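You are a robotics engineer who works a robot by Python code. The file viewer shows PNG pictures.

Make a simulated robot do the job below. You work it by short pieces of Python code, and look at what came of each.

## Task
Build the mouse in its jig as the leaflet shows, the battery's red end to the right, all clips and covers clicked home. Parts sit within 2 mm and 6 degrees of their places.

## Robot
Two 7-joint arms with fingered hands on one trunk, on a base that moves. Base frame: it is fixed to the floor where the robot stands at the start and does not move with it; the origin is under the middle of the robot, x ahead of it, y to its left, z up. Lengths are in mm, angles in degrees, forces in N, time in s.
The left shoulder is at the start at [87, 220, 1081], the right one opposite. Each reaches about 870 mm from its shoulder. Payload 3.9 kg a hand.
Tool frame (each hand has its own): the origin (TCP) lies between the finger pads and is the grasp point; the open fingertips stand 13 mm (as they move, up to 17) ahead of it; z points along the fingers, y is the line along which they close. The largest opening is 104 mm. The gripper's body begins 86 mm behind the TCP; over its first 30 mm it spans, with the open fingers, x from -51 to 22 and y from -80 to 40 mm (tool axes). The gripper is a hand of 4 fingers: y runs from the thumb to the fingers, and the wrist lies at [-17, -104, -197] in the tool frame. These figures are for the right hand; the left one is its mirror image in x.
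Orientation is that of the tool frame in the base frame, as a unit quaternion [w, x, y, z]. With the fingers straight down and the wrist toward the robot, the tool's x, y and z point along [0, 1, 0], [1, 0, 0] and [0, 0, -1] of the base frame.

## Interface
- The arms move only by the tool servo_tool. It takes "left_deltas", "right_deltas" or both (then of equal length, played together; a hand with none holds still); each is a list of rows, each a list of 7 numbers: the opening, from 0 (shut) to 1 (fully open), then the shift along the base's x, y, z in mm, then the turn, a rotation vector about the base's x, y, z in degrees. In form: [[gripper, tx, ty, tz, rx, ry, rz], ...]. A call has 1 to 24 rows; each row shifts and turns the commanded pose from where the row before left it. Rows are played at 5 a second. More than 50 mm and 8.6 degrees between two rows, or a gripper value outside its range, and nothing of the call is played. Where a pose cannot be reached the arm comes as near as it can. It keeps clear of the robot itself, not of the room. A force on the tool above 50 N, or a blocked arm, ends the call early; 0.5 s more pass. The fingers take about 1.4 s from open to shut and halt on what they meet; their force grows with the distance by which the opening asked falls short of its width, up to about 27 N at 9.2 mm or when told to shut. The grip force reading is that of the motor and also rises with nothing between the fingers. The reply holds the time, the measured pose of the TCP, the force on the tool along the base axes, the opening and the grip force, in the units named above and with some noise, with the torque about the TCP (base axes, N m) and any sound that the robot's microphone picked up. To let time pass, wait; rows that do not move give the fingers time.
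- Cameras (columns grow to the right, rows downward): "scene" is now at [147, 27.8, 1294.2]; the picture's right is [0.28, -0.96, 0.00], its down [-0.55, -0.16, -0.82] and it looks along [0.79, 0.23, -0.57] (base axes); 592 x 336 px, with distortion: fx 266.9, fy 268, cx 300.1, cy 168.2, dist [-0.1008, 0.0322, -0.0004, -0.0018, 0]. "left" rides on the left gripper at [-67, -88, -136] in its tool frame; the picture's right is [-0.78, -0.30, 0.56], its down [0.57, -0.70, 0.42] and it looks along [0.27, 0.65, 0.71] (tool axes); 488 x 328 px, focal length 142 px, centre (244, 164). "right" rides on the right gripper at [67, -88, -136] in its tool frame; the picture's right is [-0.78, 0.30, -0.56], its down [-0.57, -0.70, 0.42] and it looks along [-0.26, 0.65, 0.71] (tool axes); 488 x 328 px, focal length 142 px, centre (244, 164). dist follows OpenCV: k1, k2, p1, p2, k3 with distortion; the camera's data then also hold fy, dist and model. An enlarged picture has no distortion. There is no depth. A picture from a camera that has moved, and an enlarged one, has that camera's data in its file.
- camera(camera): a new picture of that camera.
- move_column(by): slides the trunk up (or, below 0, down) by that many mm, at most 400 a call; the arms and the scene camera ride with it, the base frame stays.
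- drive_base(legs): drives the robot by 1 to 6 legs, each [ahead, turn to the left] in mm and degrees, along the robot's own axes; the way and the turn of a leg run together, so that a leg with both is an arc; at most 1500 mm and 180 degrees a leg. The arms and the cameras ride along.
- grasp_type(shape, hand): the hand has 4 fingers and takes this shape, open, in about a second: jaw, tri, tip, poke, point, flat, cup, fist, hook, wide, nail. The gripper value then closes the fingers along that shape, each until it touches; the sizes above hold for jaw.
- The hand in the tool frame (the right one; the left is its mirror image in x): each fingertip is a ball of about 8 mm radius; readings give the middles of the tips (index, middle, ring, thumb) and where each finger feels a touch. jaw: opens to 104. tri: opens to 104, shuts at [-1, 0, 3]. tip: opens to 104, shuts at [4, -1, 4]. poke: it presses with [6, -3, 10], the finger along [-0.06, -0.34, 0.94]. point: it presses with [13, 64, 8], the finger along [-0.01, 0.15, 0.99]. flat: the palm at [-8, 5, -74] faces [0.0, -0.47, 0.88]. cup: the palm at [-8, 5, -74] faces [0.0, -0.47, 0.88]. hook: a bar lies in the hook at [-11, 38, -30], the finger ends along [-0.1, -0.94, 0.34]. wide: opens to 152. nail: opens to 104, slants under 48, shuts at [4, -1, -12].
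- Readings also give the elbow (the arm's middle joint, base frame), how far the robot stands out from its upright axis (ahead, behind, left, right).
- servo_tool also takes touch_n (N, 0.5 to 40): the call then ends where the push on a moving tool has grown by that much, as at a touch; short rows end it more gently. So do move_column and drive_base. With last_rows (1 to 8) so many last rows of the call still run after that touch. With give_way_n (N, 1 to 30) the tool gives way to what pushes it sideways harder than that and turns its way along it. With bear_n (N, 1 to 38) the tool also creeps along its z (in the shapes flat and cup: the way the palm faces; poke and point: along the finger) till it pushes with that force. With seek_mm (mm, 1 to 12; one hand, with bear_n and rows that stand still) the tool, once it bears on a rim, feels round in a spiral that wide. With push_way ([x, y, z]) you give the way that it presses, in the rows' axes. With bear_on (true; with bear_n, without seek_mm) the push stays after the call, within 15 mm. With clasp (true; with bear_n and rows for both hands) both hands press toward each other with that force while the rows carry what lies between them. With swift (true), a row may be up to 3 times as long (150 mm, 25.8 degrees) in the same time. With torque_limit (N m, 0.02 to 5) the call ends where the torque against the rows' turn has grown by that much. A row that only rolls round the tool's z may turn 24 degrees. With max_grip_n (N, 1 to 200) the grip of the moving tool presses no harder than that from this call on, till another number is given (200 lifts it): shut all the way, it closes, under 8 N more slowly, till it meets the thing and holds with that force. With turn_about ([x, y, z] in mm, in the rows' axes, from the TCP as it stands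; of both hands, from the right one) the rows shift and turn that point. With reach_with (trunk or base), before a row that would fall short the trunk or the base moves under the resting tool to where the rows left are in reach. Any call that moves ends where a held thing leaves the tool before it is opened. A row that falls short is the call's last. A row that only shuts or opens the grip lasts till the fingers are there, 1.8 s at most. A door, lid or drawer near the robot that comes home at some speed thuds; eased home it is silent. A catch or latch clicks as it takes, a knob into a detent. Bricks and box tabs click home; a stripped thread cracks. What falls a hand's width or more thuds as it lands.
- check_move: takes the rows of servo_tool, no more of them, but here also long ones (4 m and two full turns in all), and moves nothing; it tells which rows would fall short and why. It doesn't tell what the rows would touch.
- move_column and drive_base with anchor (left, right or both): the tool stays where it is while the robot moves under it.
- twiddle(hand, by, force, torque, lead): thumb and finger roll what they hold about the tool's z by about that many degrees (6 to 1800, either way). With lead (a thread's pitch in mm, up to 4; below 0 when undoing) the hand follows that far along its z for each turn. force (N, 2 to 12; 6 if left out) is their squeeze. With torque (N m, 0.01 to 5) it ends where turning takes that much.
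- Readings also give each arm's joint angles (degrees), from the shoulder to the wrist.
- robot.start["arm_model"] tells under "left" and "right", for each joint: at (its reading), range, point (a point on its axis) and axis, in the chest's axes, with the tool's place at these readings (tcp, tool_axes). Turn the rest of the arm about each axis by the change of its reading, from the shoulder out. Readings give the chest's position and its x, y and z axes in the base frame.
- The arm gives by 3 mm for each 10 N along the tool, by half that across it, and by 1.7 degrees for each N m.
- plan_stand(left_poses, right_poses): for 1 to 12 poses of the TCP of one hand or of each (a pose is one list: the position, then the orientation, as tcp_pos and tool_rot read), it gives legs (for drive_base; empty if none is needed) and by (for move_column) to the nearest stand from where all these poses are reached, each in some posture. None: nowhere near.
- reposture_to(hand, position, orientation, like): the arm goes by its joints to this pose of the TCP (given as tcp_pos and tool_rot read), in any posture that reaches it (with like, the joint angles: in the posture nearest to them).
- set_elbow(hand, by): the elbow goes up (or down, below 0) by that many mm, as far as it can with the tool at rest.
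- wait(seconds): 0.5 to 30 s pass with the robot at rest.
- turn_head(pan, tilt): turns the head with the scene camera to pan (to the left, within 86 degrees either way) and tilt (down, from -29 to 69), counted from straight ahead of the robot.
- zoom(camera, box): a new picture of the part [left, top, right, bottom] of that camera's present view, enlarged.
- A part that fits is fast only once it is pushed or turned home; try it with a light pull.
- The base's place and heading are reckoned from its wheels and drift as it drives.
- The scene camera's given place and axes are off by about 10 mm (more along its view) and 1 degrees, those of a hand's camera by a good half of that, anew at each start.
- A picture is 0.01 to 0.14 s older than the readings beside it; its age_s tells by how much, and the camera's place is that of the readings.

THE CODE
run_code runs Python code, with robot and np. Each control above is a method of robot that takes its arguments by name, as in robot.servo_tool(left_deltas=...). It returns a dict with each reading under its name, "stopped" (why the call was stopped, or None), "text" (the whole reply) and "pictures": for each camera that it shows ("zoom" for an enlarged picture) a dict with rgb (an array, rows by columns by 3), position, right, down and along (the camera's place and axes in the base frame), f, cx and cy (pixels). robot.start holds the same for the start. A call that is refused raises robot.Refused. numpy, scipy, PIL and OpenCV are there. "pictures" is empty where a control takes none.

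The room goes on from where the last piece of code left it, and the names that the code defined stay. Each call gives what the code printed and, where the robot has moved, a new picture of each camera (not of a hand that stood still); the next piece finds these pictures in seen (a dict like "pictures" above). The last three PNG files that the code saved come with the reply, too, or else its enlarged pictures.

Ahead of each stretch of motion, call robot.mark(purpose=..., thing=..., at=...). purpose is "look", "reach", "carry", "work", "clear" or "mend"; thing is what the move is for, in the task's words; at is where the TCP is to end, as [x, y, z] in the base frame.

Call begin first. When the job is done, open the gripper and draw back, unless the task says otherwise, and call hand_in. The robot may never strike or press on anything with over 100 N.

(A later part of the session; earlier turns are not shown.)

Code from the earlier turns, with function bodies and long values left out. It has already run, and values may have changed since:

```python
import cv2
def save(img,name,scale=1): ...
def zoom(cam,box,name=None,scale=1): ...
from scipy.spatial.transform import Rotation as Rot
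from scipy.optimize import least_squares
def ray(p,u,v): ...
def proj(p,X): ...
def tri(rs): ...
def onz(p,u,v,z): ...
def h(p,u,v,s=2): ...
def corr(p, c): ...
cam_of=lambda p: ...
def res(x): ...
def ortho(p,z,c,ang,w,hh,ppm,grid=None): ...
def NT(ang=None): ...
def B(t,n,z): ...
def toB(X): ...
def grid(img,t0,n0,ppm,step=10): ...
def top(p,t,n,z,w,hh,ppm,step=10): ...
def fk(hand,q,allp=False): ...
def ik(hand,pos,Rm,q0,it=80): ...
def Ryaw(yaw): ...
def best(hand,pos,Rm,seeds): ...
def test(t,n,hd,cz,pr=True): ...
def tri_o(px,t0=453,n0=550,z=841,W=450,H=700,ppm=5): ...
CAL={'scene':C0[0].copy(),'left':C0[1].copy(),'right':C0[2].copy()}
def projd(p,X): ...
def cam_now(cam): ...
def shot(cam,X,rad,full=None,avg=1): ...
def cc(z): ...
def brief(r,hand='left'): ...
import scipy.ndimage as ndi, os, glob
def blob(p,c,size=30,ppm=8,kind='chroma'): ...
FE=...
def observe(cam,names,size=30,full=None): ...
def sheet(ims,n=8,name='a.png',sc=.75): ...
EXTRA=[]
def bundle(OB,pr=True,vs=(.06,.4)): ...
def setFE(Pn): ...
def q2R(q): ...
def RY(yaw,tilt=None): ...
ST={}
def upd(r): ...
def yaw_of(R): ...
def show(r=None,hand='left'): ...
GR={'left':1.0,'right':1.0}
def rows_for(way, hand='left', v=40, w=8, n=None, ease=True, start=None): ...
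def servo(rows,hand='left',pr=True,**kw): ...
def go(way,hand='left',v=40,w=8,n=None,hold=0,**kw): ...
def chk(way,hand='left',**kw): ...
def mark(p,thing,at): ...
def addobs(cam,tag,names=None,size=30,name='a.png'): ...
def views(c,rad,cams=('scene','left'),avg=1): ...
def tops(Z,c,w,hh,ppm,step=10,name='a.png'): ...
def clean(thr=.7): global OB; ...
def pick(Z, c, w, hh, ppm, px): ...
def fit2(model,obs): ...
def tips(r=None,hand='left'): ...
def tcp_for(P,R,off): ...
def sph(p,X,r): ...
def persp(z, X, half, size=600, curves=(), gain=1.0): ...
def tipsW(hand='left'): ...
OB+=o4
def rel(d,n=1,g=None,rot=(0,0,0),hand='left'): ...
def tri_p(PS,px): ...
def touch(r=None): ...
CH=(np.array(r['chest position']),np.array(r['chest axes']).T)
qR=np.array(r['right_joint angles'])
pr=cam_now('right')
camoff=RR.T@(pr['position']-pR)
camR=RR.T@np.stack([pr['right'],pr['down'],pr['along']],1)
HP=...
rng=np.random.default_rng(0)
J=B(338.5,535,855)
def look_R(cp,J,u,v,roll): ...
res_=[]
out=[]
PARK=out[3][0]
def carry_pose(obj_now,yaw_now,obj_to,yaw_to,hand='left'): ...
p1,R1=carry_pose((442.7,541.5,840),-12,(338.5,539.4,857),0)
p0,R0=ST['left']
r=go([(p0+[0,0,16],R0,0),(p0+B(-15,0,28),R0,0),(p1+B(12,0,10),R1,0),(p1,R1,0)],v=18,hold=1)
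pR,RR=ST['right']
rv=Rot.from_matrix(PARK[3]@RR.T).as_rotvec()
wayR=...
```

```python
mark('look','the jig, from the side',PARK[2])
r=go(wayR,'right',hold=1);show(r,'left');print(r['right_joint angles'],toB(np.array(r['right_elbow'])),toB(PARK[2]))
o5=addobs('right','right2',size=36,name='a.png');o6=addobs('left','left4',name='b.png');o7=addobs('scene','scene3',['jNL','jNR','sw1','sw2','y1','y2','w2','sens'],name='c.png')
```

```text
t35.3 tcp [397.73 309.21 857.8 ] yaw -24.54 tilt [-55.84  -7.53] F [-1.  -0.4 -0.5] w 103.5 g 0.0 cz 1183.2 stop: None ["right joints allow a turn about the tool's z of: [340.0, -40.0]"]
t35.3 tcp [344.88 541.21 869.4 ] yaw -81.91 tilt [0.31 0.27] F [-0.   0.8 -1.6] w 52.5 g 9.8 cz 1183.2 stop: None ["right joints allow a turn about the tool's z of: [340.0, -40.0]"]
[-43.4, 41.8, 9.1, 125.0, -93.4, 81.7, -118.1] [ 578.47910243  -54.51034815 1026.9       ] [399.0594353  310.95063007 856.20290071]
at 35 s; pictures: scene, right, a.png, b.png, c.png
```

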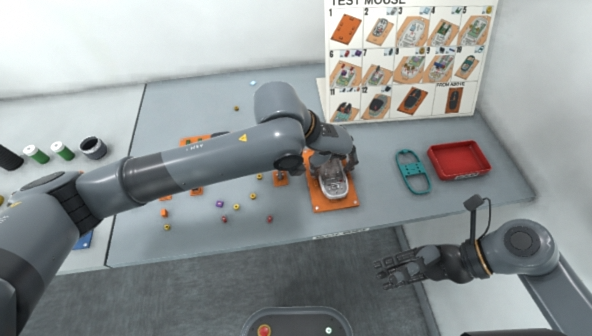

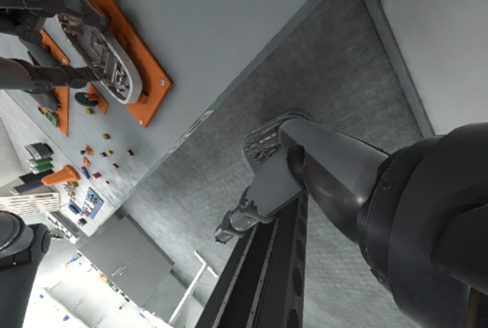

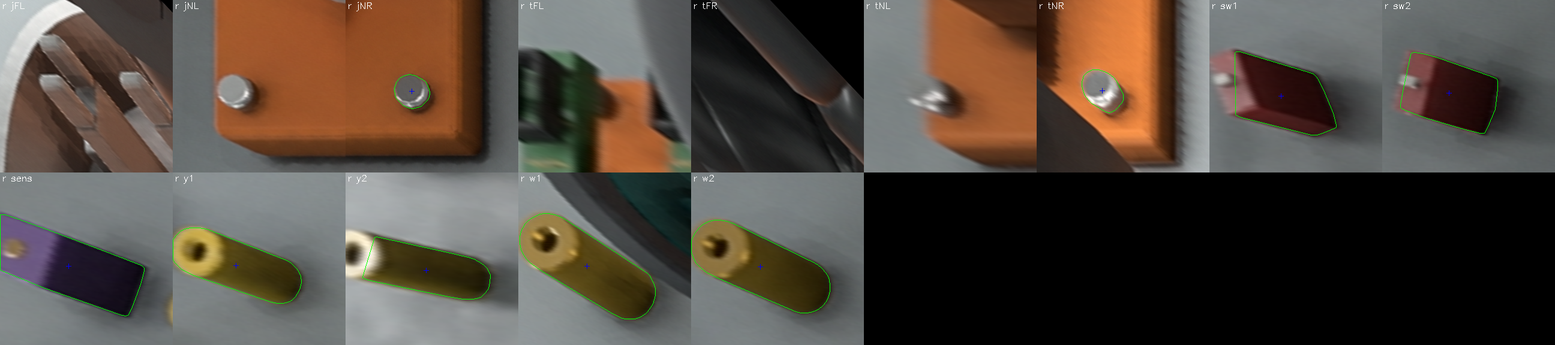

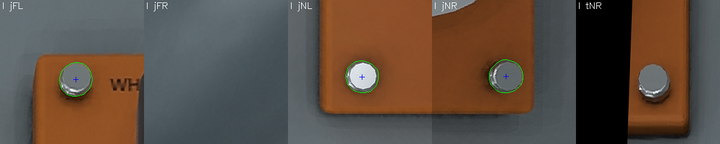

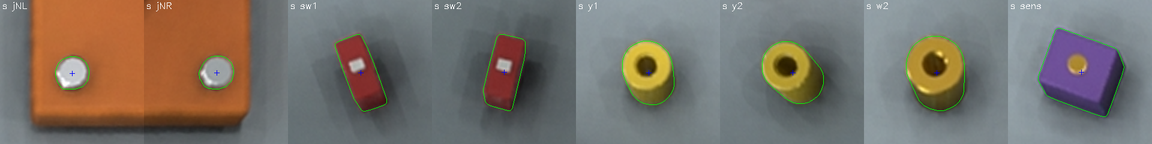

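```python
def blob2(z,c,half=14,size=224,kind='c'):
    X=B(*c[:3]);q=persp(z,X,half,size);ppm=size/2/half;o=q['rgb'].astype(float)
    g=ndi.gaussian_filter(o,(1,1,0));ch=g/(g.sum(2,keepdims=True)+15)
    if kind=='bolt':
        m=(ch[...,0]-ch[...,2])<0.2;m=ndi.binary_opening(m,iterations=1);lo,hi=12,60
    else:
        bg=np.median(np.r_[ch[2],ch[-3],ch[:,2],ch[:,-3]],0);d=np.linalg.norm(ch-bg,axis=2)
        m=ndi.binary_fill_holes(d>0.25*np.percentile(d,95));lo,hi=25,400
    lab,n=ndi.label(m);ok=[i for i in range(1,n+1) if lo<(lab==i).sum()/ppm**2<hi];im=q['rgb']
    if not ok: return None,im
    cs=[np.array(ndi.center_of_mass(lab==i)) for i in ok];j=int(np.argmin([np.linalg.norm(x-size/2) for x in cs]))
    if np.linalg.norm(cs[j]-size/2)/ppm>6: return None,im
    hull=cv2.convexHull(np.argwhere(lab==ok[j])[:,::-1].astype(np.int32));M=cv2.moments(hull);u,v=M['m10']/M['m00'],M['m01']/M['m00']
    cv2.polylines(im,[hull],True,(0,255,0),1);cv2.drawMarker(im,(int(round(u)),int(round(v))),(0,0,255),cv2.MARKER_CROSS,8)
    o_,d=ray(q,u,v);return proj(cc(z),o_+d*200),im
def addobs(cam,tag,names=None,name='a.png',ims=None):
    f=cam_now(cam);out=[];ims=[] if ims is None else ims;pc=corr(f,CAL[cam]);H,W=f['rgb'].shape[:2]
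    for k in names or list(FE):
        c=FE[k];X=B(*c[:3]);uv=projd(pc,X)
        if (X-pc['position'])@pc['along']<=20 or not(6<uv[0]<W-6 and 6<uv[1]<H-6): continue
        z=shot(cam,X,15,f);uv,im=blob2(z,c,9 if c[3]=='bolt' else 14,224,c[3]);cv2.putText(im,cam[0]+' '+k,(3,14),0,.5,(255,255,255),1);ims.append(im)
        if uv is not None: out.append(dict(cam=cam,k=k,p={a:b for a,b in z.items() if a!='rgb'},uv=uv,view=tag,stand=1))
    if ims and name: sheet(ims,min(10,len(ims)),name,sc=.65)
    return out
o5=addobs('right','right2',['jNL','jNR','tNR','sw1','sw2','sens','y1','w1','w2'])
OB+=o5+o6+o7
Cn,Pn,Vn=bundle(OB,vs=(.1,.8))
```

```text
cost 27.67121325465198 n 168 odo [-2.77 -1.01  0.69]
[[-0.17  0.36  0.5   9.61 -5.76  6.65]
 [-0.29 -0.19 -0.19  1.01  1.4  -1.97]
 [-0.75 -0.38 -0.36  3.89  6.68 -4.9 ]]
sd [[0.09 0.11 0.11 1.07 1.01 1.42]
 [0.12 0.13 0.11 1.01 0.99 0.94]
 [0.09 0.09 0.12 1.18 1.12 1.07]]
left0 10 rms 0.14 max 0.38 [-0.02  0.    0.07  0.66  0.4  -0.17]
left1 13 rms 0.13 max 0.49 [ 0.05 -0.01 -0.05 -0.94 -0.1   0.73]
left2 3 rms 0.03 max 0.03 [ 0.03  0.04 -0.01  0.7  -0.38  0.21]
left3 2 rms 0.04 max 0.06 [-0.02 -0.02 -0.02 -0.2  -0.14 -0.59]
left4 3 rms 0.08 max 0.11 [-0.04 -0.02 -0.   -0.2   0.28 -0.17]
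right0 4 rms 0.03 max 0.05 [ 0.04 -0.02  0.02 -0.17 -0.27  0.01]
right1 12 rms 0.08 max 0.21 [-0.04  0.07 -0.02  0.3   0.79  0.41]
right2 8 rms 0.10 max 0.22 [-0.02 -0.06 -0.01  0.02 -0.24 -0.49]
scene0 13 rms 0.07 max 0.13 [-0.01 -0.    0.03  0.11 -0.29  0.32]
scene1 17 rms 0.05 max 0.10 [ 0.01  0.01 -0.   -0.11  0.25 -0.15]
scene2 9 rms 0.06 max 0.15 [-0.   -0.   -0.01  0.05 -0.04 -0.06]
scene3 8 rms 0.05 max 0.11 [-0.01 -0.   -0.01  0.04  0.01 -0.07]
jFL [295.9 613.  850.3]; jFR [379.7 613.  850.3]; jNL [295.9 465.2 850.3]; jNR [379.7 465.2 850.3]; lens [186.1 890.7 843.2]; sens [ 91.  508.8 844.9]; sw1 [100.3 471.9 844.6]; sw2 [194.8 458.3 844.7]; tFL [ -4.6 701.8 846.6]; tFR [231.  701.9 846.6]; tNL [ -4.5 625.9 846.6]; tNR [231.1 625.8 846.6]; w1 [181.8 562.9 845.6]; w2 [164.2 515.4 845.7]; w3 [135.3 789.8 845.6]; y1 [127.1 495.8 845. ]; y2 [-19.  471.4 845. ];
at 35 s; pictures: a.png
```

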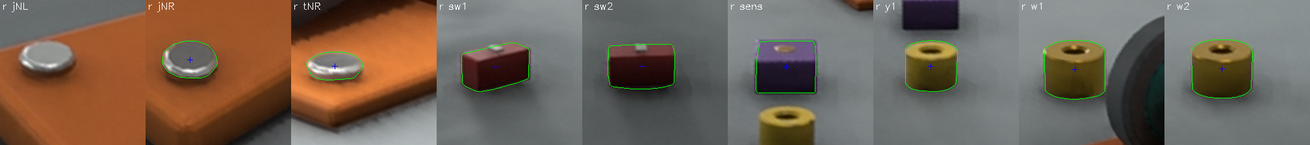

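```python
EXTRA.append(lambda P,C:(P['w1'][2]-4-841.0)/.5)
Cn,Pn,Vn=bundle(OB,pr=False,vs=(.1,.8));CAL.update(Cn);setFE(Pn);print({k:toB(v).round(2) for k,v in Pn.items() if k[0] in 'jw'})
DC={'scene':Vn['scene3'].copy(),'right':Vn['right2'].copy(),'left':Vn['left4'].copy()}
def cc(z): return corr(z,z.get('corr',CAL[z['cam']]))
_shot=shot
def shot(cam,X,rad,full=None,avg=1):
    z=_shot(cam,X,rad,full,avg);z['corr']=CAL[cam]+DC[cam];return z
REF={}
def set_ref(cam,k,X,half=7):
    z=shot(cam,X,half+6,avg=3);REF[cam,k]=(np.array(X),half,persp(z,X,half,140)['rgb'])
def feat(im):
    g=im.astype(np.float32);g=cv2.GaussianBlur(g,(0,0),1.2);g=g/(cv2.GaussianBlur(g.mean(2),(0,0),20)[...,None]+10);return g
def match(cam,k,f):
    X,half,T=REF[cam,k];z=shot(cam,X,half+7,f);n=int(140*(half+4.9)/half/2)*2;q=persp(z,X,half*n/140,n)
    m=cv2.matchTemplate(feat(q['rgb']),feat(T),cv2.TM_CCOEFF_NORMED);i,j=np.unravel_index(m.argmax(),m.shape)
    if m.max()<.85 or not(0<i<m.shape[0]-1 and 0<j<m.shape[1]-1): return None
    sp=lambda a,b,c:(a-c)/(2*(a-2*b+c))
    o_,d=ray(q,j+sp(*m[i,j-1:j+2])+70,i+sp(*m[i-1:i+2,j])+70);return z,proj(cc(z),o_+200*d),X
def register(cam,names=None,pr=True):
    f=cam_now(cam);obs=[]
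    if cam=='left': DC[cam]=np.zeros(6)
    if cam!='left' and names is None:
        for (c_,k) in REF:
            if c_==cam:
                m=match(cam,k,f)
                if m: obs.append(m+(k,))
    else:
        for o_ in addobs(cam,'x',names or ['jFL','jFR','jNL','jNR','tNR'],None): obs.append((o_['p'],o_['uv'],Pn[o_['k']],o_['k']))
    if not obs:
        print(cam,'no marks');return
    c0=DC[cam].copy();sg=np.array([.06]*3+[.8]*3) if cam!='scene' else np.array([.03]*3+[.4]*3)
    def rs(c):
        e=[]
        for z,uv,X,k in obs:
            q=corr(z,CAL[cam]+c);e+=list((proj(q,X)-uv)/q['f']*((X-q['position'])@q['along'])/.08)
        return np.r_[e,(c-c0)/sg]
    s=least_squares(rs,c0,loss='soft_l1',f_scale=2);DC[cam]=s.x
    if pr: print(cam,[o_[3] for o_ in obs],'max res %.2f'%(np.abs(s.fun[:-6]).max()*.08),'d',(s.x-c0).round(2))
for cam in('scene','right'):
    for k in('jNL','jNR'): set_ref(cam,k,Pn[k])
set_ref('right','edge',B(378,420,841),8) if False else None
def regall(cams=('scene','left','right'),pr=False):
    for c_ in cams: register(c_,pr=pr)
regall(pr=True)
JC=(toB(Pn['jFL'])+toB(Pn['jFR'])+toB(Pn['jNL'])+toB(Pn['jNR']))/4;print(JC)
Z=views((JC[0],JC[1],860),70,('scene','left','right'));tops(Z,(JC[0],JC[1],867),90,150,5.5);
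save(persp(Z['right'],B(JC[0],JC[1],860),70,900,gain=1.3)['rgb'][150:750],'b.png')
```

```text
{'jFL': array([295.89, 613.25, 849.81]), 'jFR': array([379.83, 613.23, 849.8 ]), 'jNL': array([295.89, 465.28, 849.78]), 'jNR': array([379.85, 465.28, 849.82]), 'w1': array([181.71, 563.06, 845.09]), 'w2': array([164.13, 515.54, 845.14]), 'w3': array([135.22, 790.2 , 845.11])}
scene ['jNL', 'jNR'] max res 0.00 d [ 0. -0. -0. -0. -0.  0.]
left ['jFL', 'jNL', 'jNR'] max res 0.09 d [-0.05 -0.01 -0.   -0.14  0.3  -0.19]
right ['jNL', 'jNR'] max res 0.00 d [-0.    0.   -0.    0.   -0.   -0.04]
[337.86453904 539.25787    849.8039017 ]
at 35 s; pictures: a.png, b.png
```

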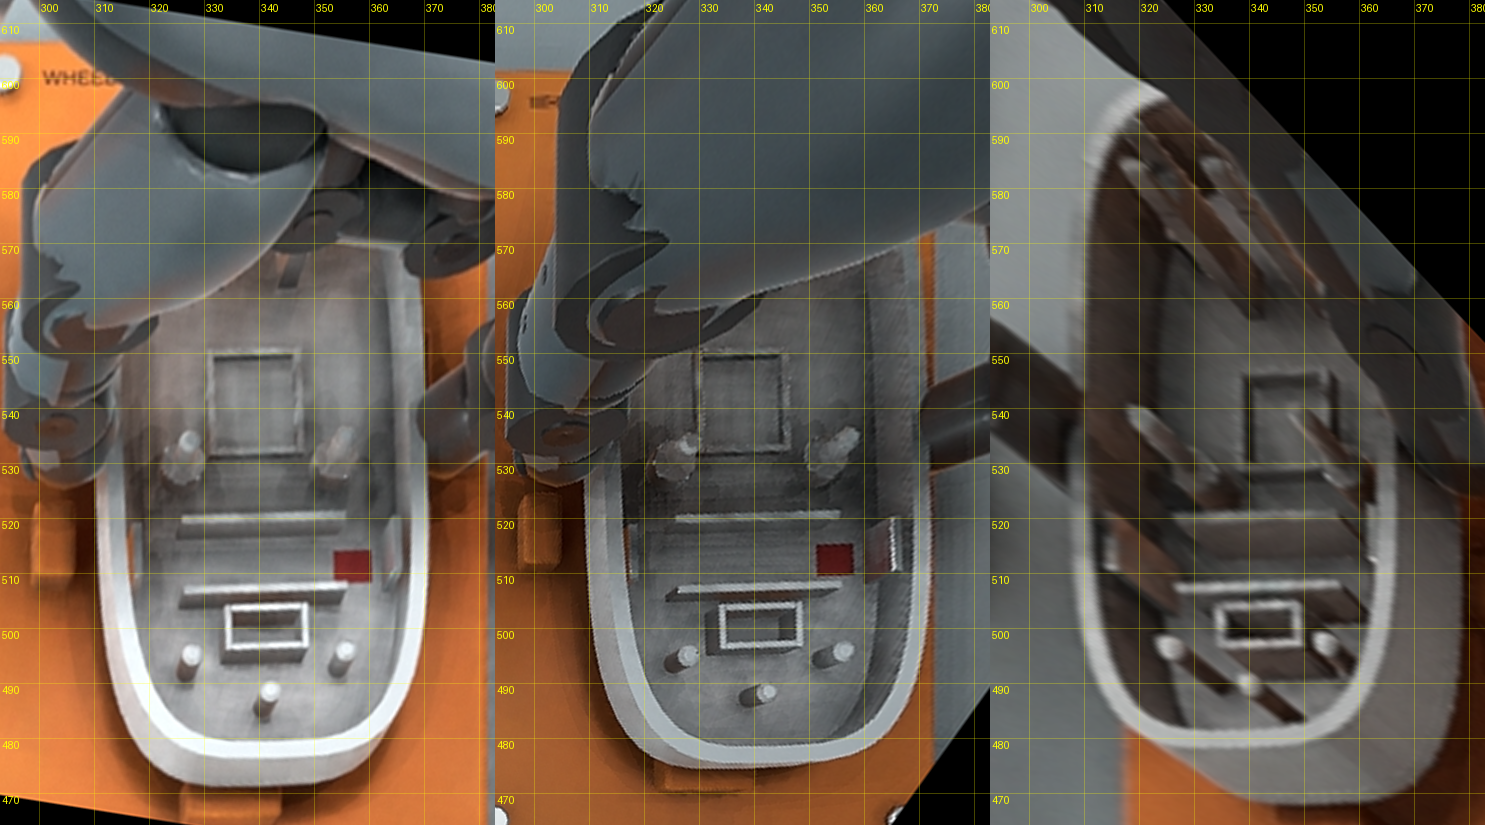

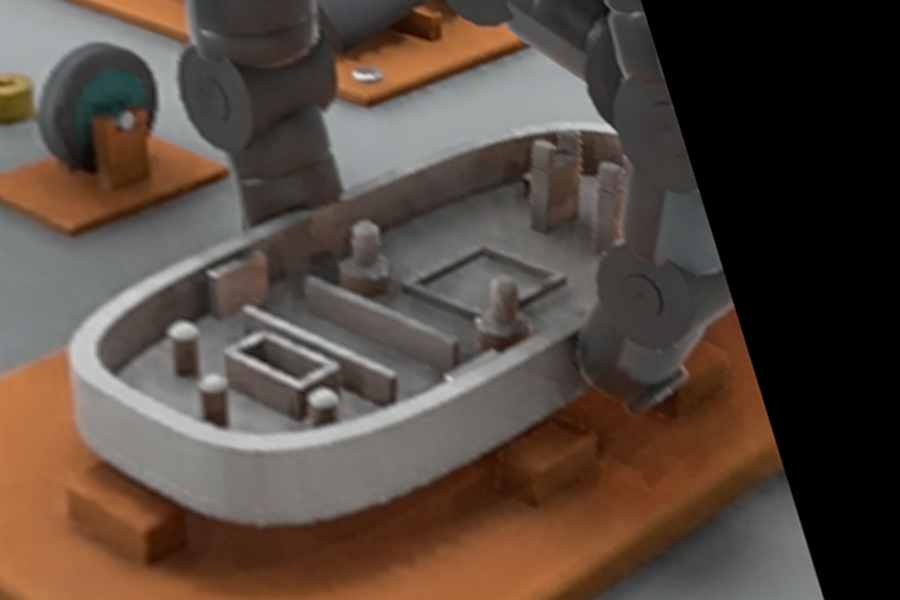

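```python
c=(JC[0],JC[1],867)
S={k:pick(Z,c,90,150,5.5,v) for k,v in {'wL':[(191,655),(688,656),(1169,646)],'wM':[(270,691),(766,692),(1249,683)],'wR':[(346,651),(843,651),(1325,642)],'pL':[(189,440),(688,442),(1136,414)],'pFL':[(209,351),(703,352),(1243,374)],'pFR':[(301,349),(789,350),(1336,371)],'r1L':[(183,520),(677,519),(1176,517)],'r1R':[(345,515),(840,514),(1336,513)],'tail':[(270,756),(766,761),(1245,747)]}.items()}
for k,v in S.items(): print(k,v)
o,th,e=fit2([(-14,-40),(0,-47),(14,-40),(-14,-3)],[S[k][0] for k in('wL','wM','wR','pL')]);print(o,th,e)
```

```text
wL (array([327.44, 494.81, 868.28]), 0.41)
wM (array([341.68, 488.33, 868.14]), 0.38)
wR (array([355.47, 495.62, 868.22]), 0.36)
pL (array([326.27, 531.93, 871.32]), 0.43)
pFL (array([332.41, 553.25, 862.41]), 0.56)
pFR (array([349.32, 554.24, 861.75]), 0.45)
r1L (array([326.27, 520.2 , 866.61]), 0.39)
r1R (array([355.69, 520.86, 866.89]), 0.18)
tail (array([341.54, 476.14, 868.63]), 0.57)
[340.22220941 535.26412317] 1.747638100761248 [[-0.01 -0.05]
 [ 0.02  0.04]
 [ 0.03 -0.09]
 [-0.05  0.09]]
at 35 s; pictures: none, as the robot has not moved
```

```python
TPL={}
def tpl(k,Pb,half=3.5,cams=('scene','left','right')):
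    X=B(*Pb);TPL[k]=dict(P=np.array(Pb,float),half=half,T={c_:persp(shot(c_,X,half+8),X,half,int(half*20))['rgb'] for c_ in cams})
def find(k,guess=None,win=5,thr=.75,pr=True,cams=None):
    t=TPL[k];X=B(*(t['P'] if guess is None else guess));half=t['half'];rs=[];sc={}
    for c_,T in t['T'].items():
        if cams and c_ not in cams: continue
        m_=T.shape[0];n=m_+2*int(win*10);q=persp(shot(c_,X,half+win+3),X,half*n/m_,n)
        bl=lambda a:cv2.GaussianBlur(a.astype(np.float32),(0,0),1.2)
        m=cv2.matchTemplate(bl(q['rgb']),bl(T),cv2.TM_CCOEFF_NORMED);i,j=np.unravel_index(m.argmax(),m.shape);sc[c_[0]]=round(float(m.max()),2)
        if m.max()<thr or not(0<i<m.shape[0]-1 and 0<j<m.shape[1]-1): continue
        sp=lambda a,b,c:(a-c)/(2*(a-2*b+c))
        rs.append(ray(q,j+sp(*m[i,j-1:j+2])+m_/2,i+sp(*m[i-1:i+2,j])+m_/2))
    if len(rs)<2:
        print(k,'lost',sc);return None
    X,e=tri(rs);P=toB(X);t['P']=P
    if pr: print(k,P.round(2),'e %.2f'%max(e),sc)
    return P
for k in('wL','wM','wR'): tpl(k,S[k][0],4)
tpl('pL',S['pL'][0],4)
def nudge(d,yaw=0,about=None,n=1,hold=1,g=None,tilt=(0,0),**kw):
    # shift d (bench axes) of the point 'about', with a turn about it
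    p,R=ST['left'];rot=np.array([tilt[0],tilt[1],yaw],float);d=B(*d)
    if about is not None:
        a=B(*about);d=d+(Rot.from_rotvec(np.radians(B(*rot))).apply(p-a)-(p-a))
    r=servo(rel(toB(d),n,g,rot)+rel((0,0,0),1,g)*hold,**kw);print('   asked',toB(d).round(2),'read',toB(ST['left'][0]-p).round(2));return r
d=np.array([JC[0]-o[0],JC[1]-o[1],-2.0])
nudge(d,-th,(o[0],o[1],860));regall(pr=True)
def shellpose(d):
    P=[find(k,TPL[k]['P']+d) for k in('wL','wM','wR','pL')];mod=[(-14,-40),(0,-47),(14,-40),(-14,-3)]
    ok=[i for i in range(4) if P[i] is not None];r_=fit2([mod[i] for i in ok],[P[i] for i in ok]);print(r_[0].round(2),round(r_[1],2));return r_[:2]
o,th=shellpose(d)
```

```text
t35.9 tcp [342.06 547.69 866.7 ] yaw -83.40 tilt [0.17 0.19] F [-0.4 -0.5  0.1] w 52.5 g 9.6 cz 1183.2 stop: None ["left joints allow a turn about the tool's z of: [180.0, -100.0]"]
   asked [-2.18  3.85 -2.  ] read [-2.82  6.48 -2.7 ]
scene ['jNL', 'jNR'] max res 0.02 d [ 0.   -0.   -0.   -0.05 -0.   -0.01]
left ['jFL', 'jNL', 'jNR', 'tNR'] max res 0.15 d [-0.06  0.01  0.03 -0.51 -0.66 -0.13]
right ['jNL', 'jNR'] max res 0.01 d [ 0.   -0.01  0.01  0.04 -0.04  0.05]
wL [323.38 500.35 865.53] e 0.07 {'s': 0.99, 'l': 0.98, 'r': 0.99}
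wM [337.39 493.51 865.28] e 0.08 {'s': 0.98, 'l': 0.98, 'r': 0.97}
wR [351.42 500.26 865.39] e 0.08 {'s': 0.97, 'l': 0.98, 'r': 0.98}
pL [323.48 537.46 868.86] e 0.10 {'s': 0.89, 'l': 0.94, 'r': 0.98}
[337.5  540.38] -0.15
at 36 s; pictures: scene, left, 382_zoom.png, 384_zoom.png, 386_zoom.png
```

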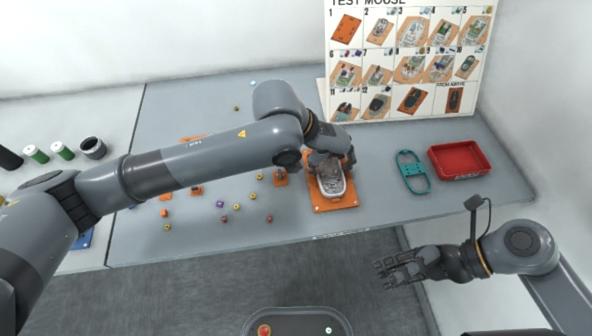

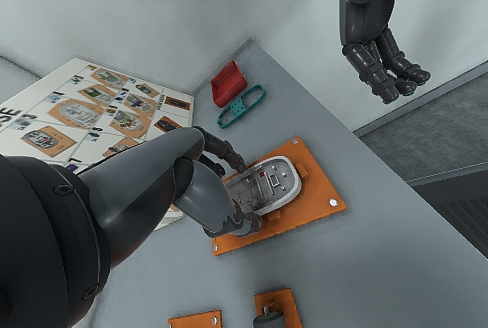

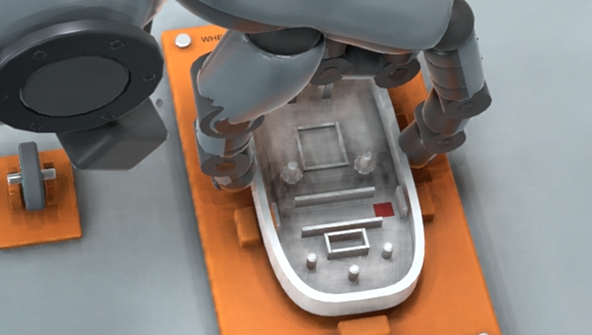

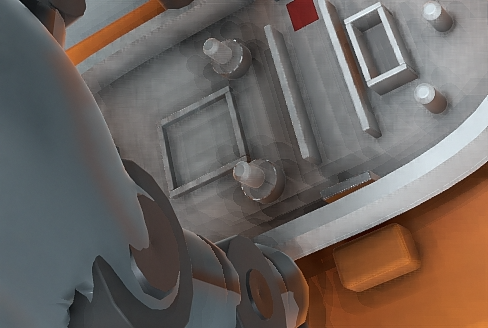

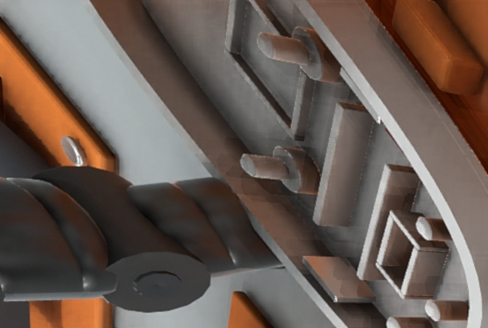

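```python
def look3(c,half,size=500,curves=(),cams=('scene','left','right'),name='a.png',gain=1.25,avg=1):
    X=B(*c);Q=[persp(shot(c_,X,half*1.1,avg=avg),X,half,size,curves(c_) if callable(curves) else curves,gain) for c_ in cams]
    if name: save(np.hstack([q['rgb'] for q in Q]),name)
    return Q
r=servo(rel((0.3,-0.8,-2),2)+rel((0,0,-7),7),touch_n=3);touch()
regall();o,th=shellpose(np.array([0.3,-.8,ST['left'][0][2]-866.7]))
Q=look3((JC[0],JC[1]-10,855),60)
```

```text
t37.6 tcp [342.35 546.94 864.7 ] yaw -83.40 tilt [0.28 0.15] F [-0.1  0.1  1.4] w 51.9 g 10.2 cz 1183.2 stop: stopped in row 6 (left hand): the force on the tool changed by as much as was asked; the commanded pose now lies on the row's line, as far along as the tool got ["left joints allow a turn about the tool's z of: [180.0, -100.0]", "stopped in row 6 (left hand): the force on the tool changed by as much as was asked; the commanded pose now lies on the row's line, as far along as the tool got"]
['left_touch: [[-8.4, 26.0, 3.8], -, -, [0.5, -30.8, 3.6]]']
wL [323.47 500.58 860.34] e 0.05 {'s': 0.98, 'l': 0.97, 'r': 0.97}
wM [337.42 493.7  859.74] e 0.27 {'s': 0.98, 'l': 0.97, 'r': 0.91}
wR [351.45 500.29 860.24] e 0.14 {'s': 0.97, 'l': 0.97, 'r': 0.89}
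pL [323.79 537.54 865.75] e 0.16 {'s': 0.87, 'l': 0.87, 'r': 0.97}
[337.81 540.5 ] -0.49
at 38 s; pictures: scene, left, a.png
```

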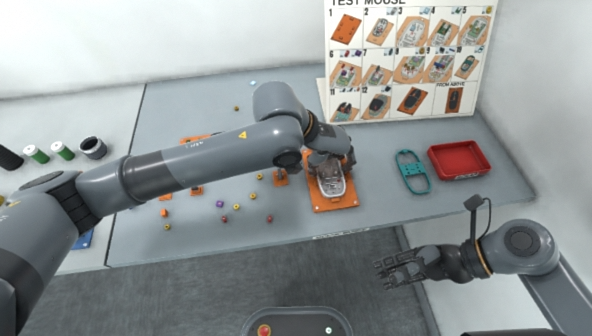

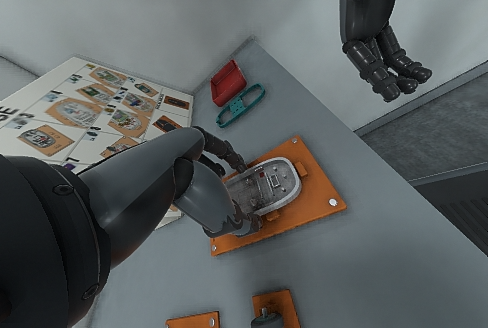

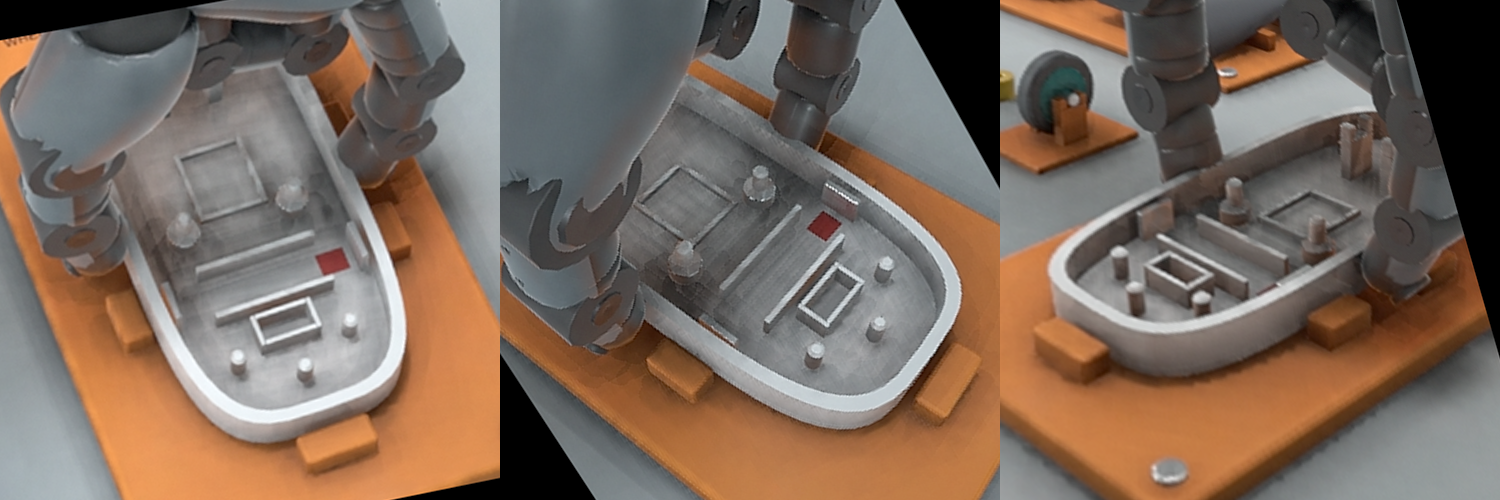

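```python
nudge((0,-2.2,0.0),hold=1)
r=servo(rel((0,0,-5),5),touch_n=3);touch()
regall();o,th=shellpose(np.array([0,-1.2,-2]))
Q=look3((JC[0],JC[1]-10,855),60)
```

```text
t38.2 tcp [341.24 545.12 863.9 ] yaw -83.40 tilt [0.28 0.15] F [ 1.  -0.4 -0.2] w 52.1 g 10.2 cz 1183.2 stop: None ["left joints allow a turn about the tool's z of: [190.0, -100.0]"]
   asked [-0.  -2.2  0. ] read [-1.11 -1.81 -0.8 ]
t39.8 tcp [340.58 546.06 861.  ] yaw -83.40 tilt [0.07 0.22] F [ 0.6 -0.   0.8] w 52.1 g 9.7 cz 1183.2 stop: stopped in row 5 (left hand): the force on the tool changed by as much as was asked; the commanded pose now lies on the row's line, as far along as the tool got ["left joints allow a turn about the tool's z of: [190.0, -100.0]", "stopped in row 5 (left hand): the force on the tool changed by as much as was asked; the commanded pose now lies on the row's line, as far along as the tool got"]
['left_touch: [[-9.5, 26.8, 3.9], -, -, [0.4, -31.4, 3.1]]']
wL [322.89 499.01 859.74] e 0.07 {'s': 0.99, 'l': 0.99, 'r': 0.99}
wM [336.84 492.04 859.49] e 0.16 {'s': 0.99, 'l': 0.98, 'r': 0.94}
wR [350.99 498.63 859.52] e 0.08 {'s': 0.97, 'l': 0.98, 'r': 0.95}
pL [323.35 536.11 862.74] e 0.06 {'s': 0.85, 'l': 0.91, 'r': 0.97}
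[337.41 538.9 ] -0.7
at 40 s; pictures: scene, left, a.png
```

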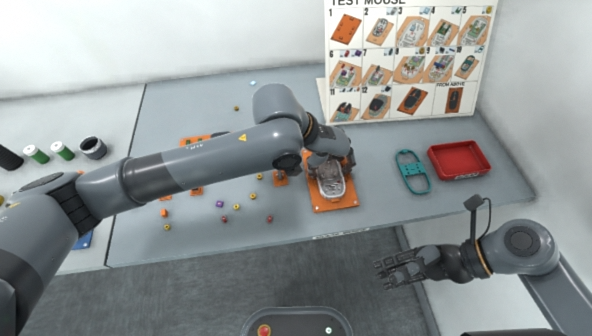

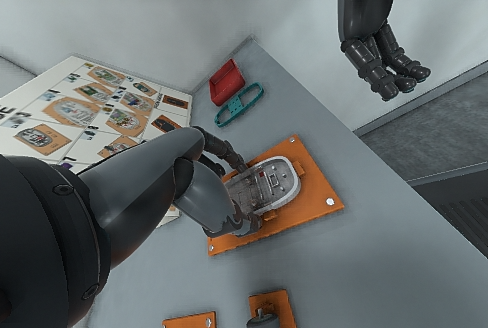

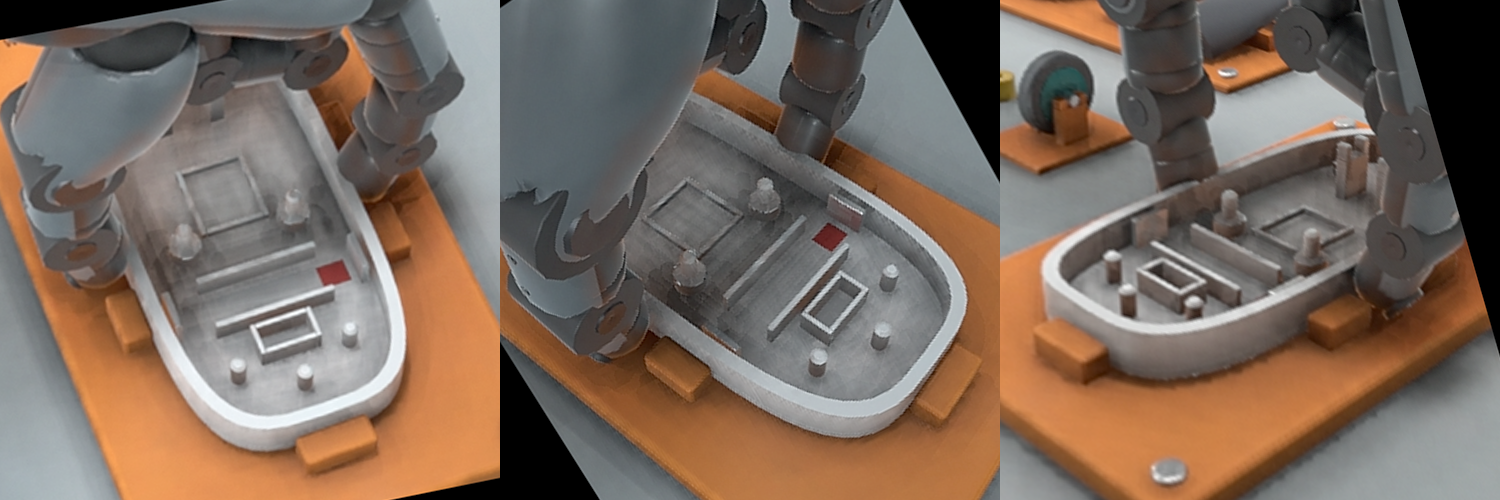

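```python
p0,R0=ST['left']
mark('clear','the bottom shell',p0+[0,0,45])
r=servo(rel((0,0,0),1,g=.63),pr=False)
r=go([(p0+[0,0,22],R0,.63),(p0+B(-15,0,50),RY(-75),.3),(p0+B(-30,0,55),RY(-70),.14)],v=20,hold=3);W=tips()
regall();M=(W[0]+W[3])/2
Q=look3(M,40,500,lambda c_:[sph(cc(shot(c_,B(*M),40)),B(*W[i]),8) for i in(0,3)],gain=1.5,avg=2)
```

```text
t43.4 tcp [310.68 546.76 916.6 ] yaw -70.07 tilt [0.02 0.11] F [-0.4 -0.5 -0.3] w 16.2 g 0.1 cz 1183.2 stop: None ["left joints allow a turn about the tool's z of: [200.0, -130.0]"]
tool idx [-7.7 12.6  4.1] thb [ -0.7 -15.8   3. ] | idx [325.2 543.8 912.5] thb [296.1 540.7 913.6] mid [310.61 542.27 913.04] pinch yaw -83.9
at 43 s; pictures: scene, left, a.png
```

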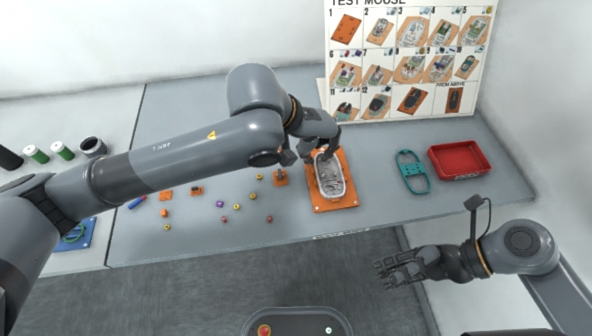

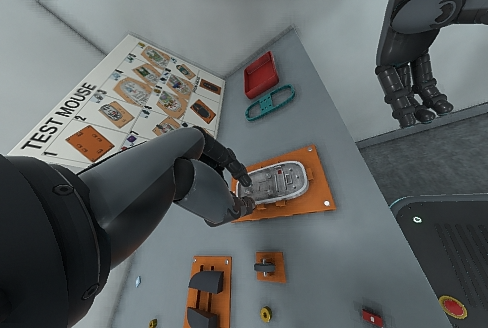

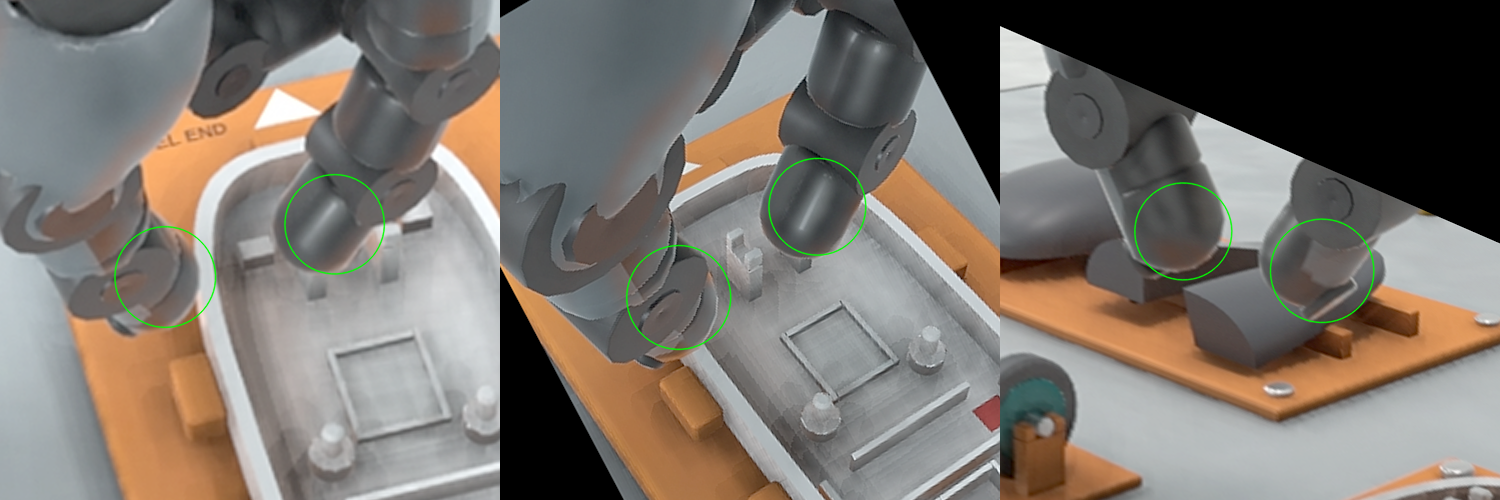

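```python
Q=look3(M,26,520,gain=1.7,avg=4)
Qr=look3(M,28,900,cams=('right',),name='b.png',gain=1.8,avg=4)
```

```text
at 43 s; pictures: a.png, b.png
```

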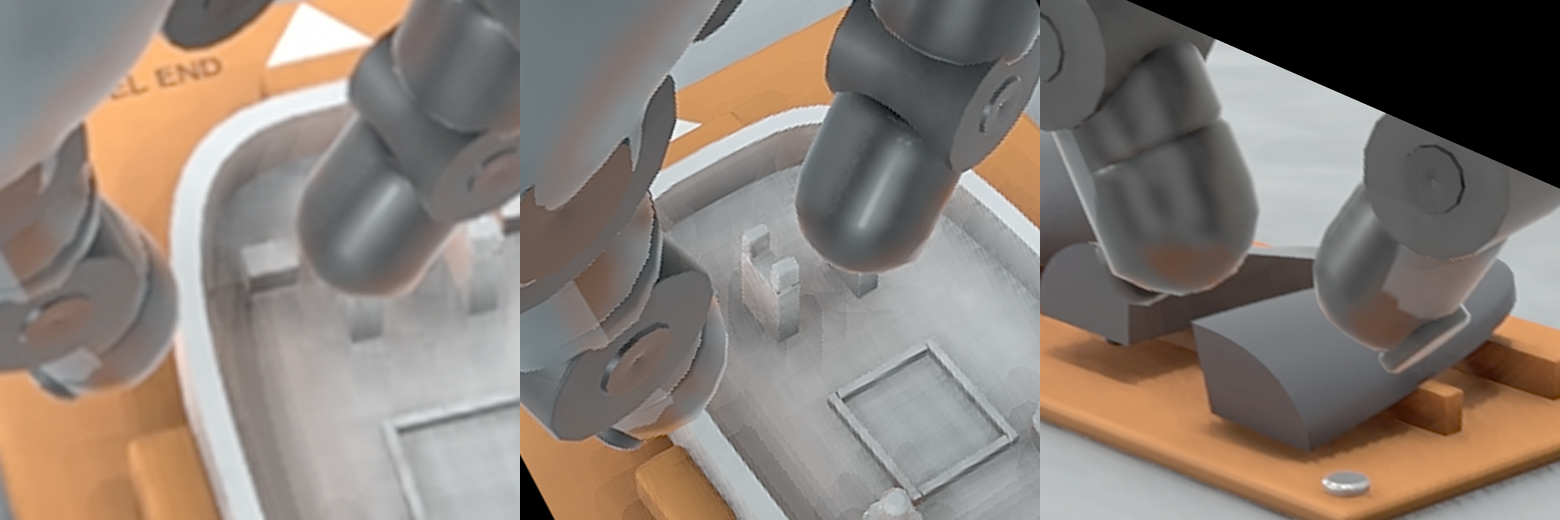

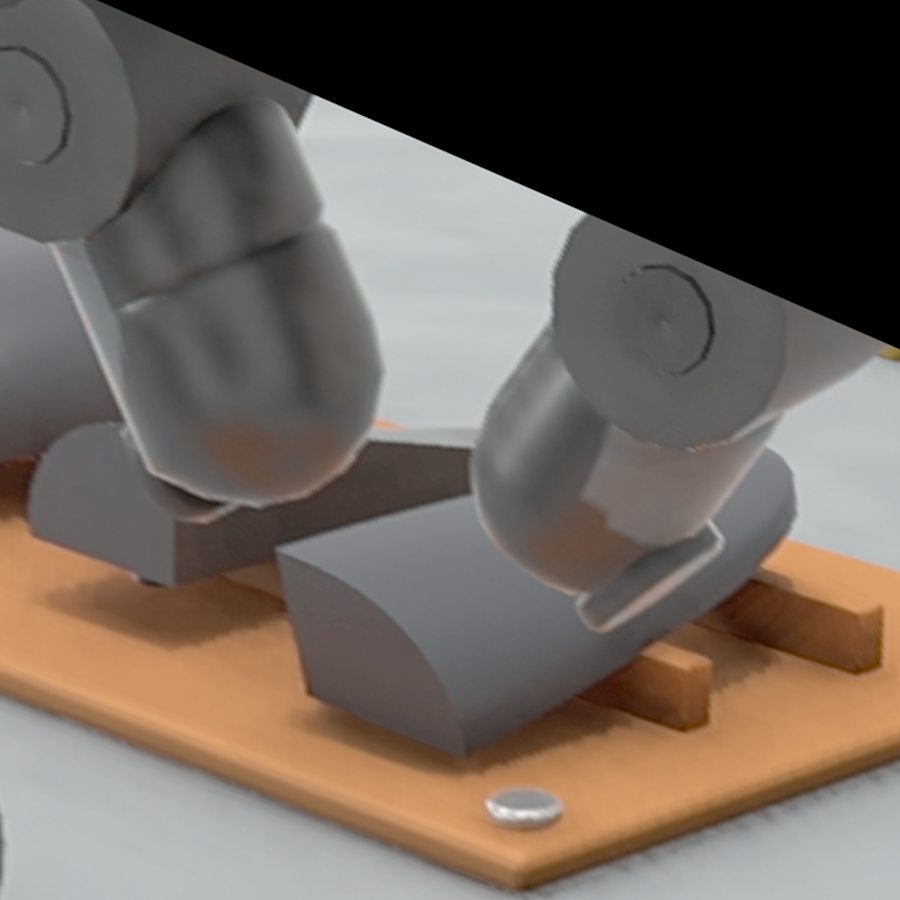

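```python
r=ST['r'];CH=(np.array(r['chest position']),np.array(r['chest axes']).T);qR=np.array(r['right_joint angles']);pR,RR=ST['right'];cp0=pR+RR@camoff
need=np.array([B(*x) for x in[(186,890,870),(338,600,910),(370,605,850),(338,540,950),(338,465,850),(380,465,850),(100,470,845),(-90,540,845),(186,890,840)]])
HP2=np.array(list(r['right_fingertips'])+[[12,62,-30],[-35,62,-30],[12,40,-80],[-35,40,-80],[0,-65,-30],[10,-75,-86],[-17,-104,-197],[-17,-40,-130],[67,-88,-136]],float);rad=np.array([10]*4+[12,12,15,15,14,22,55,50,28])
def tdist(Hb):
    dn=np.maximum(406-Hb[:,1],0);dz=np.maximum(np.maximum(Hb[:,2]-841,812-Hb[:,2]),0);return np.hypot(dn,dz)
best_=[]
for it in range(40000):
    R=Rot.from_rotvec(rng.normal(size=3)*.25).as_matrix()@RR;cp=cp0+rng.normal(size=3)*[8,8,5]
    d=(need-cp)@(R@camR);u=244+141.5*d[:,0]/d[:,2];v=164+141.5*d[:,1]/d[:,2]
    if d[:,2].min()<10 or u.min()<10 or v.min()<10 or v.max()>318 or (u[v>105]>205).any(): continue
    p=cp-R@camoff;Hb=toB(p+HP2@R.T);cl=(tdist(Hb)-rad).min()
    if cl<25 or (Hb[:,1]+rad).max()>415: continue
    best_.append((np.degrees(Rot.from_matrix(R@RR.T).magnitude()),p,R,cp,cl,u[[0,1,4]].round(),v[[0,1,4]].round()))
best_.sort(key=lambda a:a[0]);print(len(best_))
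for a in best_[:8]:
    q,e,er,m,el=ik('right',CH[1].T@(a[1]-CH[0]),CH[1].T@a[2],qR,40);print(round(a[0]),toB(a[1]).round(),toB(a[3]).round(),round(a[4]),a[5],a[6],round(m),q.round())
save(np.zeros((8,8,3),np.uint8),'a.png')
```

```text
410
9 [394. 333. 870.] [518. 366. 990.] 28 [ 14.  63. 177.] [ 18.  56. 132.] 19 [ -45.   44.    7.  125.  -87.   72. -119.]
9 [390. 332. 860.] [514. 365. 981.] 29 [ 10.  54. 173.] [ 12.  49. 130.] 20 [ -45.   44.    5.  124.  -87.   70. -121.]
9 [388. 331. 856.] [505. 359. 985.] 28 [ 13.  55. 172.] [ 11.  44. 130.] 18 [ -47.   44.    6.  126.  -90.   68. -121.]
10 [378. 328. 870.] [500. 359. 992.] 33 [ 14.  62. 179.] [ 10.  40. 123.] 17 [ -47.   43.    6.  127.  -89.   69. -118.]
10 [392. 335. 862.] [509. 363. 990.] 25 [ 15.  61. 175.] [ 22.  56. 135.] 18 [ -46.   44.    7.  126.  -90.   68. -118.]
10 [398. 336. 870.] [515. 365. 998.] 26 [ 14.  65. 176.] [ 32.  67. 139.] 17 [ -47.   43.    9.  127.  -90.   70. -116.]
10 [387. 334. 862.] [510. 364. 984.] 28 [ 11.  55. 175.] [ 22.  56. 133.] 19 [ -46.   43.    6.  125.  -89.   69. -118.]
11 [377. 329. 887.] [ 506.  366. 1000.] 36 [ 11.  68. 185.] [ 12.  46. 121.] 16 [ -46.   44.    7.  128.  -86.   72. -113.]
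at 43 s; pictures: a.png
```

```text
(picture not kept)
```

```python
a=best_[5];mark('look','the mouse nose and the lens, from the side',a[1])
r=go([(a[1],a[2],1)],'right',v=12,w=3,hold=1)
mark('reach','the lens',B(186,890,845))
r=upd(robot.grasp_type(shape='nail',hand='left'));GR['left']=1.0
p0,R0=ST['left']
r=go([(p0+B(-25,25,0),RY(-58),.24)],n=7,hold=2);W=tips()
DC['right']=np.zeros(6)
o8=addobs('right','right3',['jNL','jNR','jFL','jFR','tNR','tFR','sw1','sw2','y1','w2','w3','lens'],name='b.png')
```

```text
t44.8 tcp [397.95 336.79 868.9 ] yaw -25.94 tilt [-56.48   1.83] F [-0.1  0.5  0.2] w 103.5 g 0.1 cz 1183.2 stop: None ["right joints allow a turn about the tool's z of: [340.0, -40.0]"]
t48.0 tcp [285.03 572.23 918.3 ] yaw -57.95 tilt [0. 0.] F [ 0.5 -0.2  0.1] w 25.2 g 0.1 cz 1183.2 stop: None ["left joints allow a turn about the tool's z of: [210.0, -70.0]"]
tool idx [ -8.7  17.7 -13.1] thb [ -1.2 -21.6 -14.2] | idx [304.7 574.3 931.4] thb [267.4 559.8 932.5] mid [286.01 567.   931.95] pinch yaw -68.8
at 48 s; pictures: scene, right, left, b.png
```

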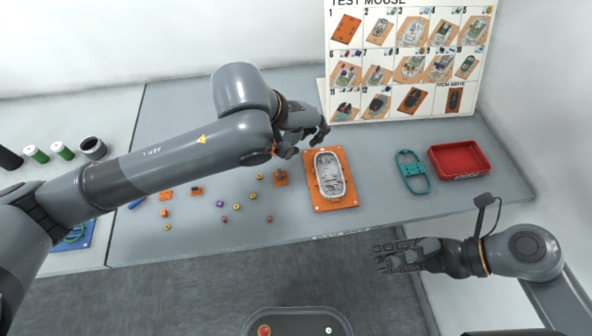

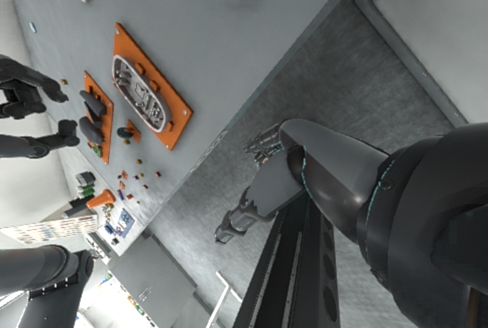

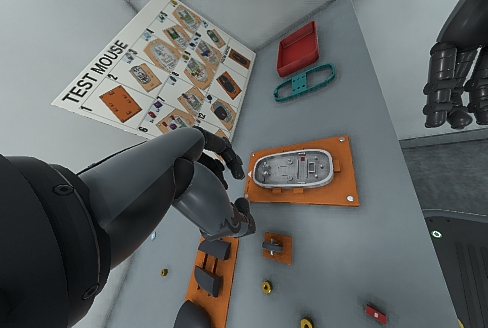

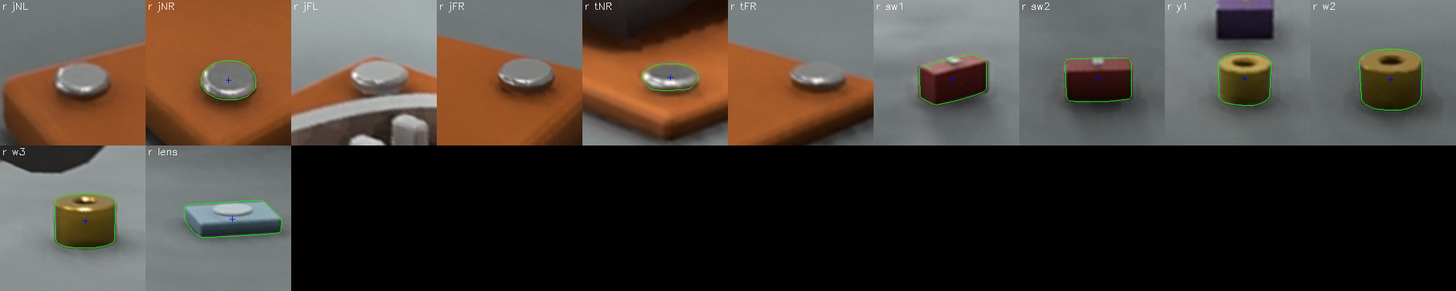

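```python
register('right',['jNR','tNR','sw1','sw2','y1','w2','w3','lens']);register('right',['jNR','tNR','sw1','sw2','y1','w2','w3','lens']);register('right')
for k in('jNL','jNR','jFR'): set_ref('right',k,Pn[k])
register('scene');register('left',['jFL','jFR','jNL','jNR','w1','w2','sw2'])
M=(W[0]+W[3])/2
Q=look3(M,48,520,lambda c_:[sph(cc(shot(c_,B(*M),40)),B(*W[i]),8) for i in(0,3)],gain=1.7,avg=3)
Qr=look3(M,48,960,cams=('right',),name='b.png',gain=1.8,avg=4)
```

```text
right ['jNR', 'tNR', 'sw1', 'sw2', 'y1', 'w2', 'w3', 'lens'] max res 0.14 d [-0.21 -0.01 -0.03 -0.95  0.34  0.69]
right ['jNR', 'tNR', 'sw1', 'sw2', 'y1', 'w2', 'w3', 'lens'] max res 0.14 d [-0.   -0.01 -0.    0.03 -0.04  0.02]
right ['jNL', 'jNR'] max res 0.00 d [-0.   -0.   -0.   -0.12  0.11 -0.06]
scene ['jNL', 'jNR'] max res 0.03 d [-0.    0.    0.    0.04  0.   -0.12]
left ['jFL', 'jFR', 'jNL', 'jNR', 'w1', 'sw2'] max res 0.24 d [-0.09  0.14  0.12 -1.02  0.81  0.09]
at 48 s; pictures: a.png, b.png
```

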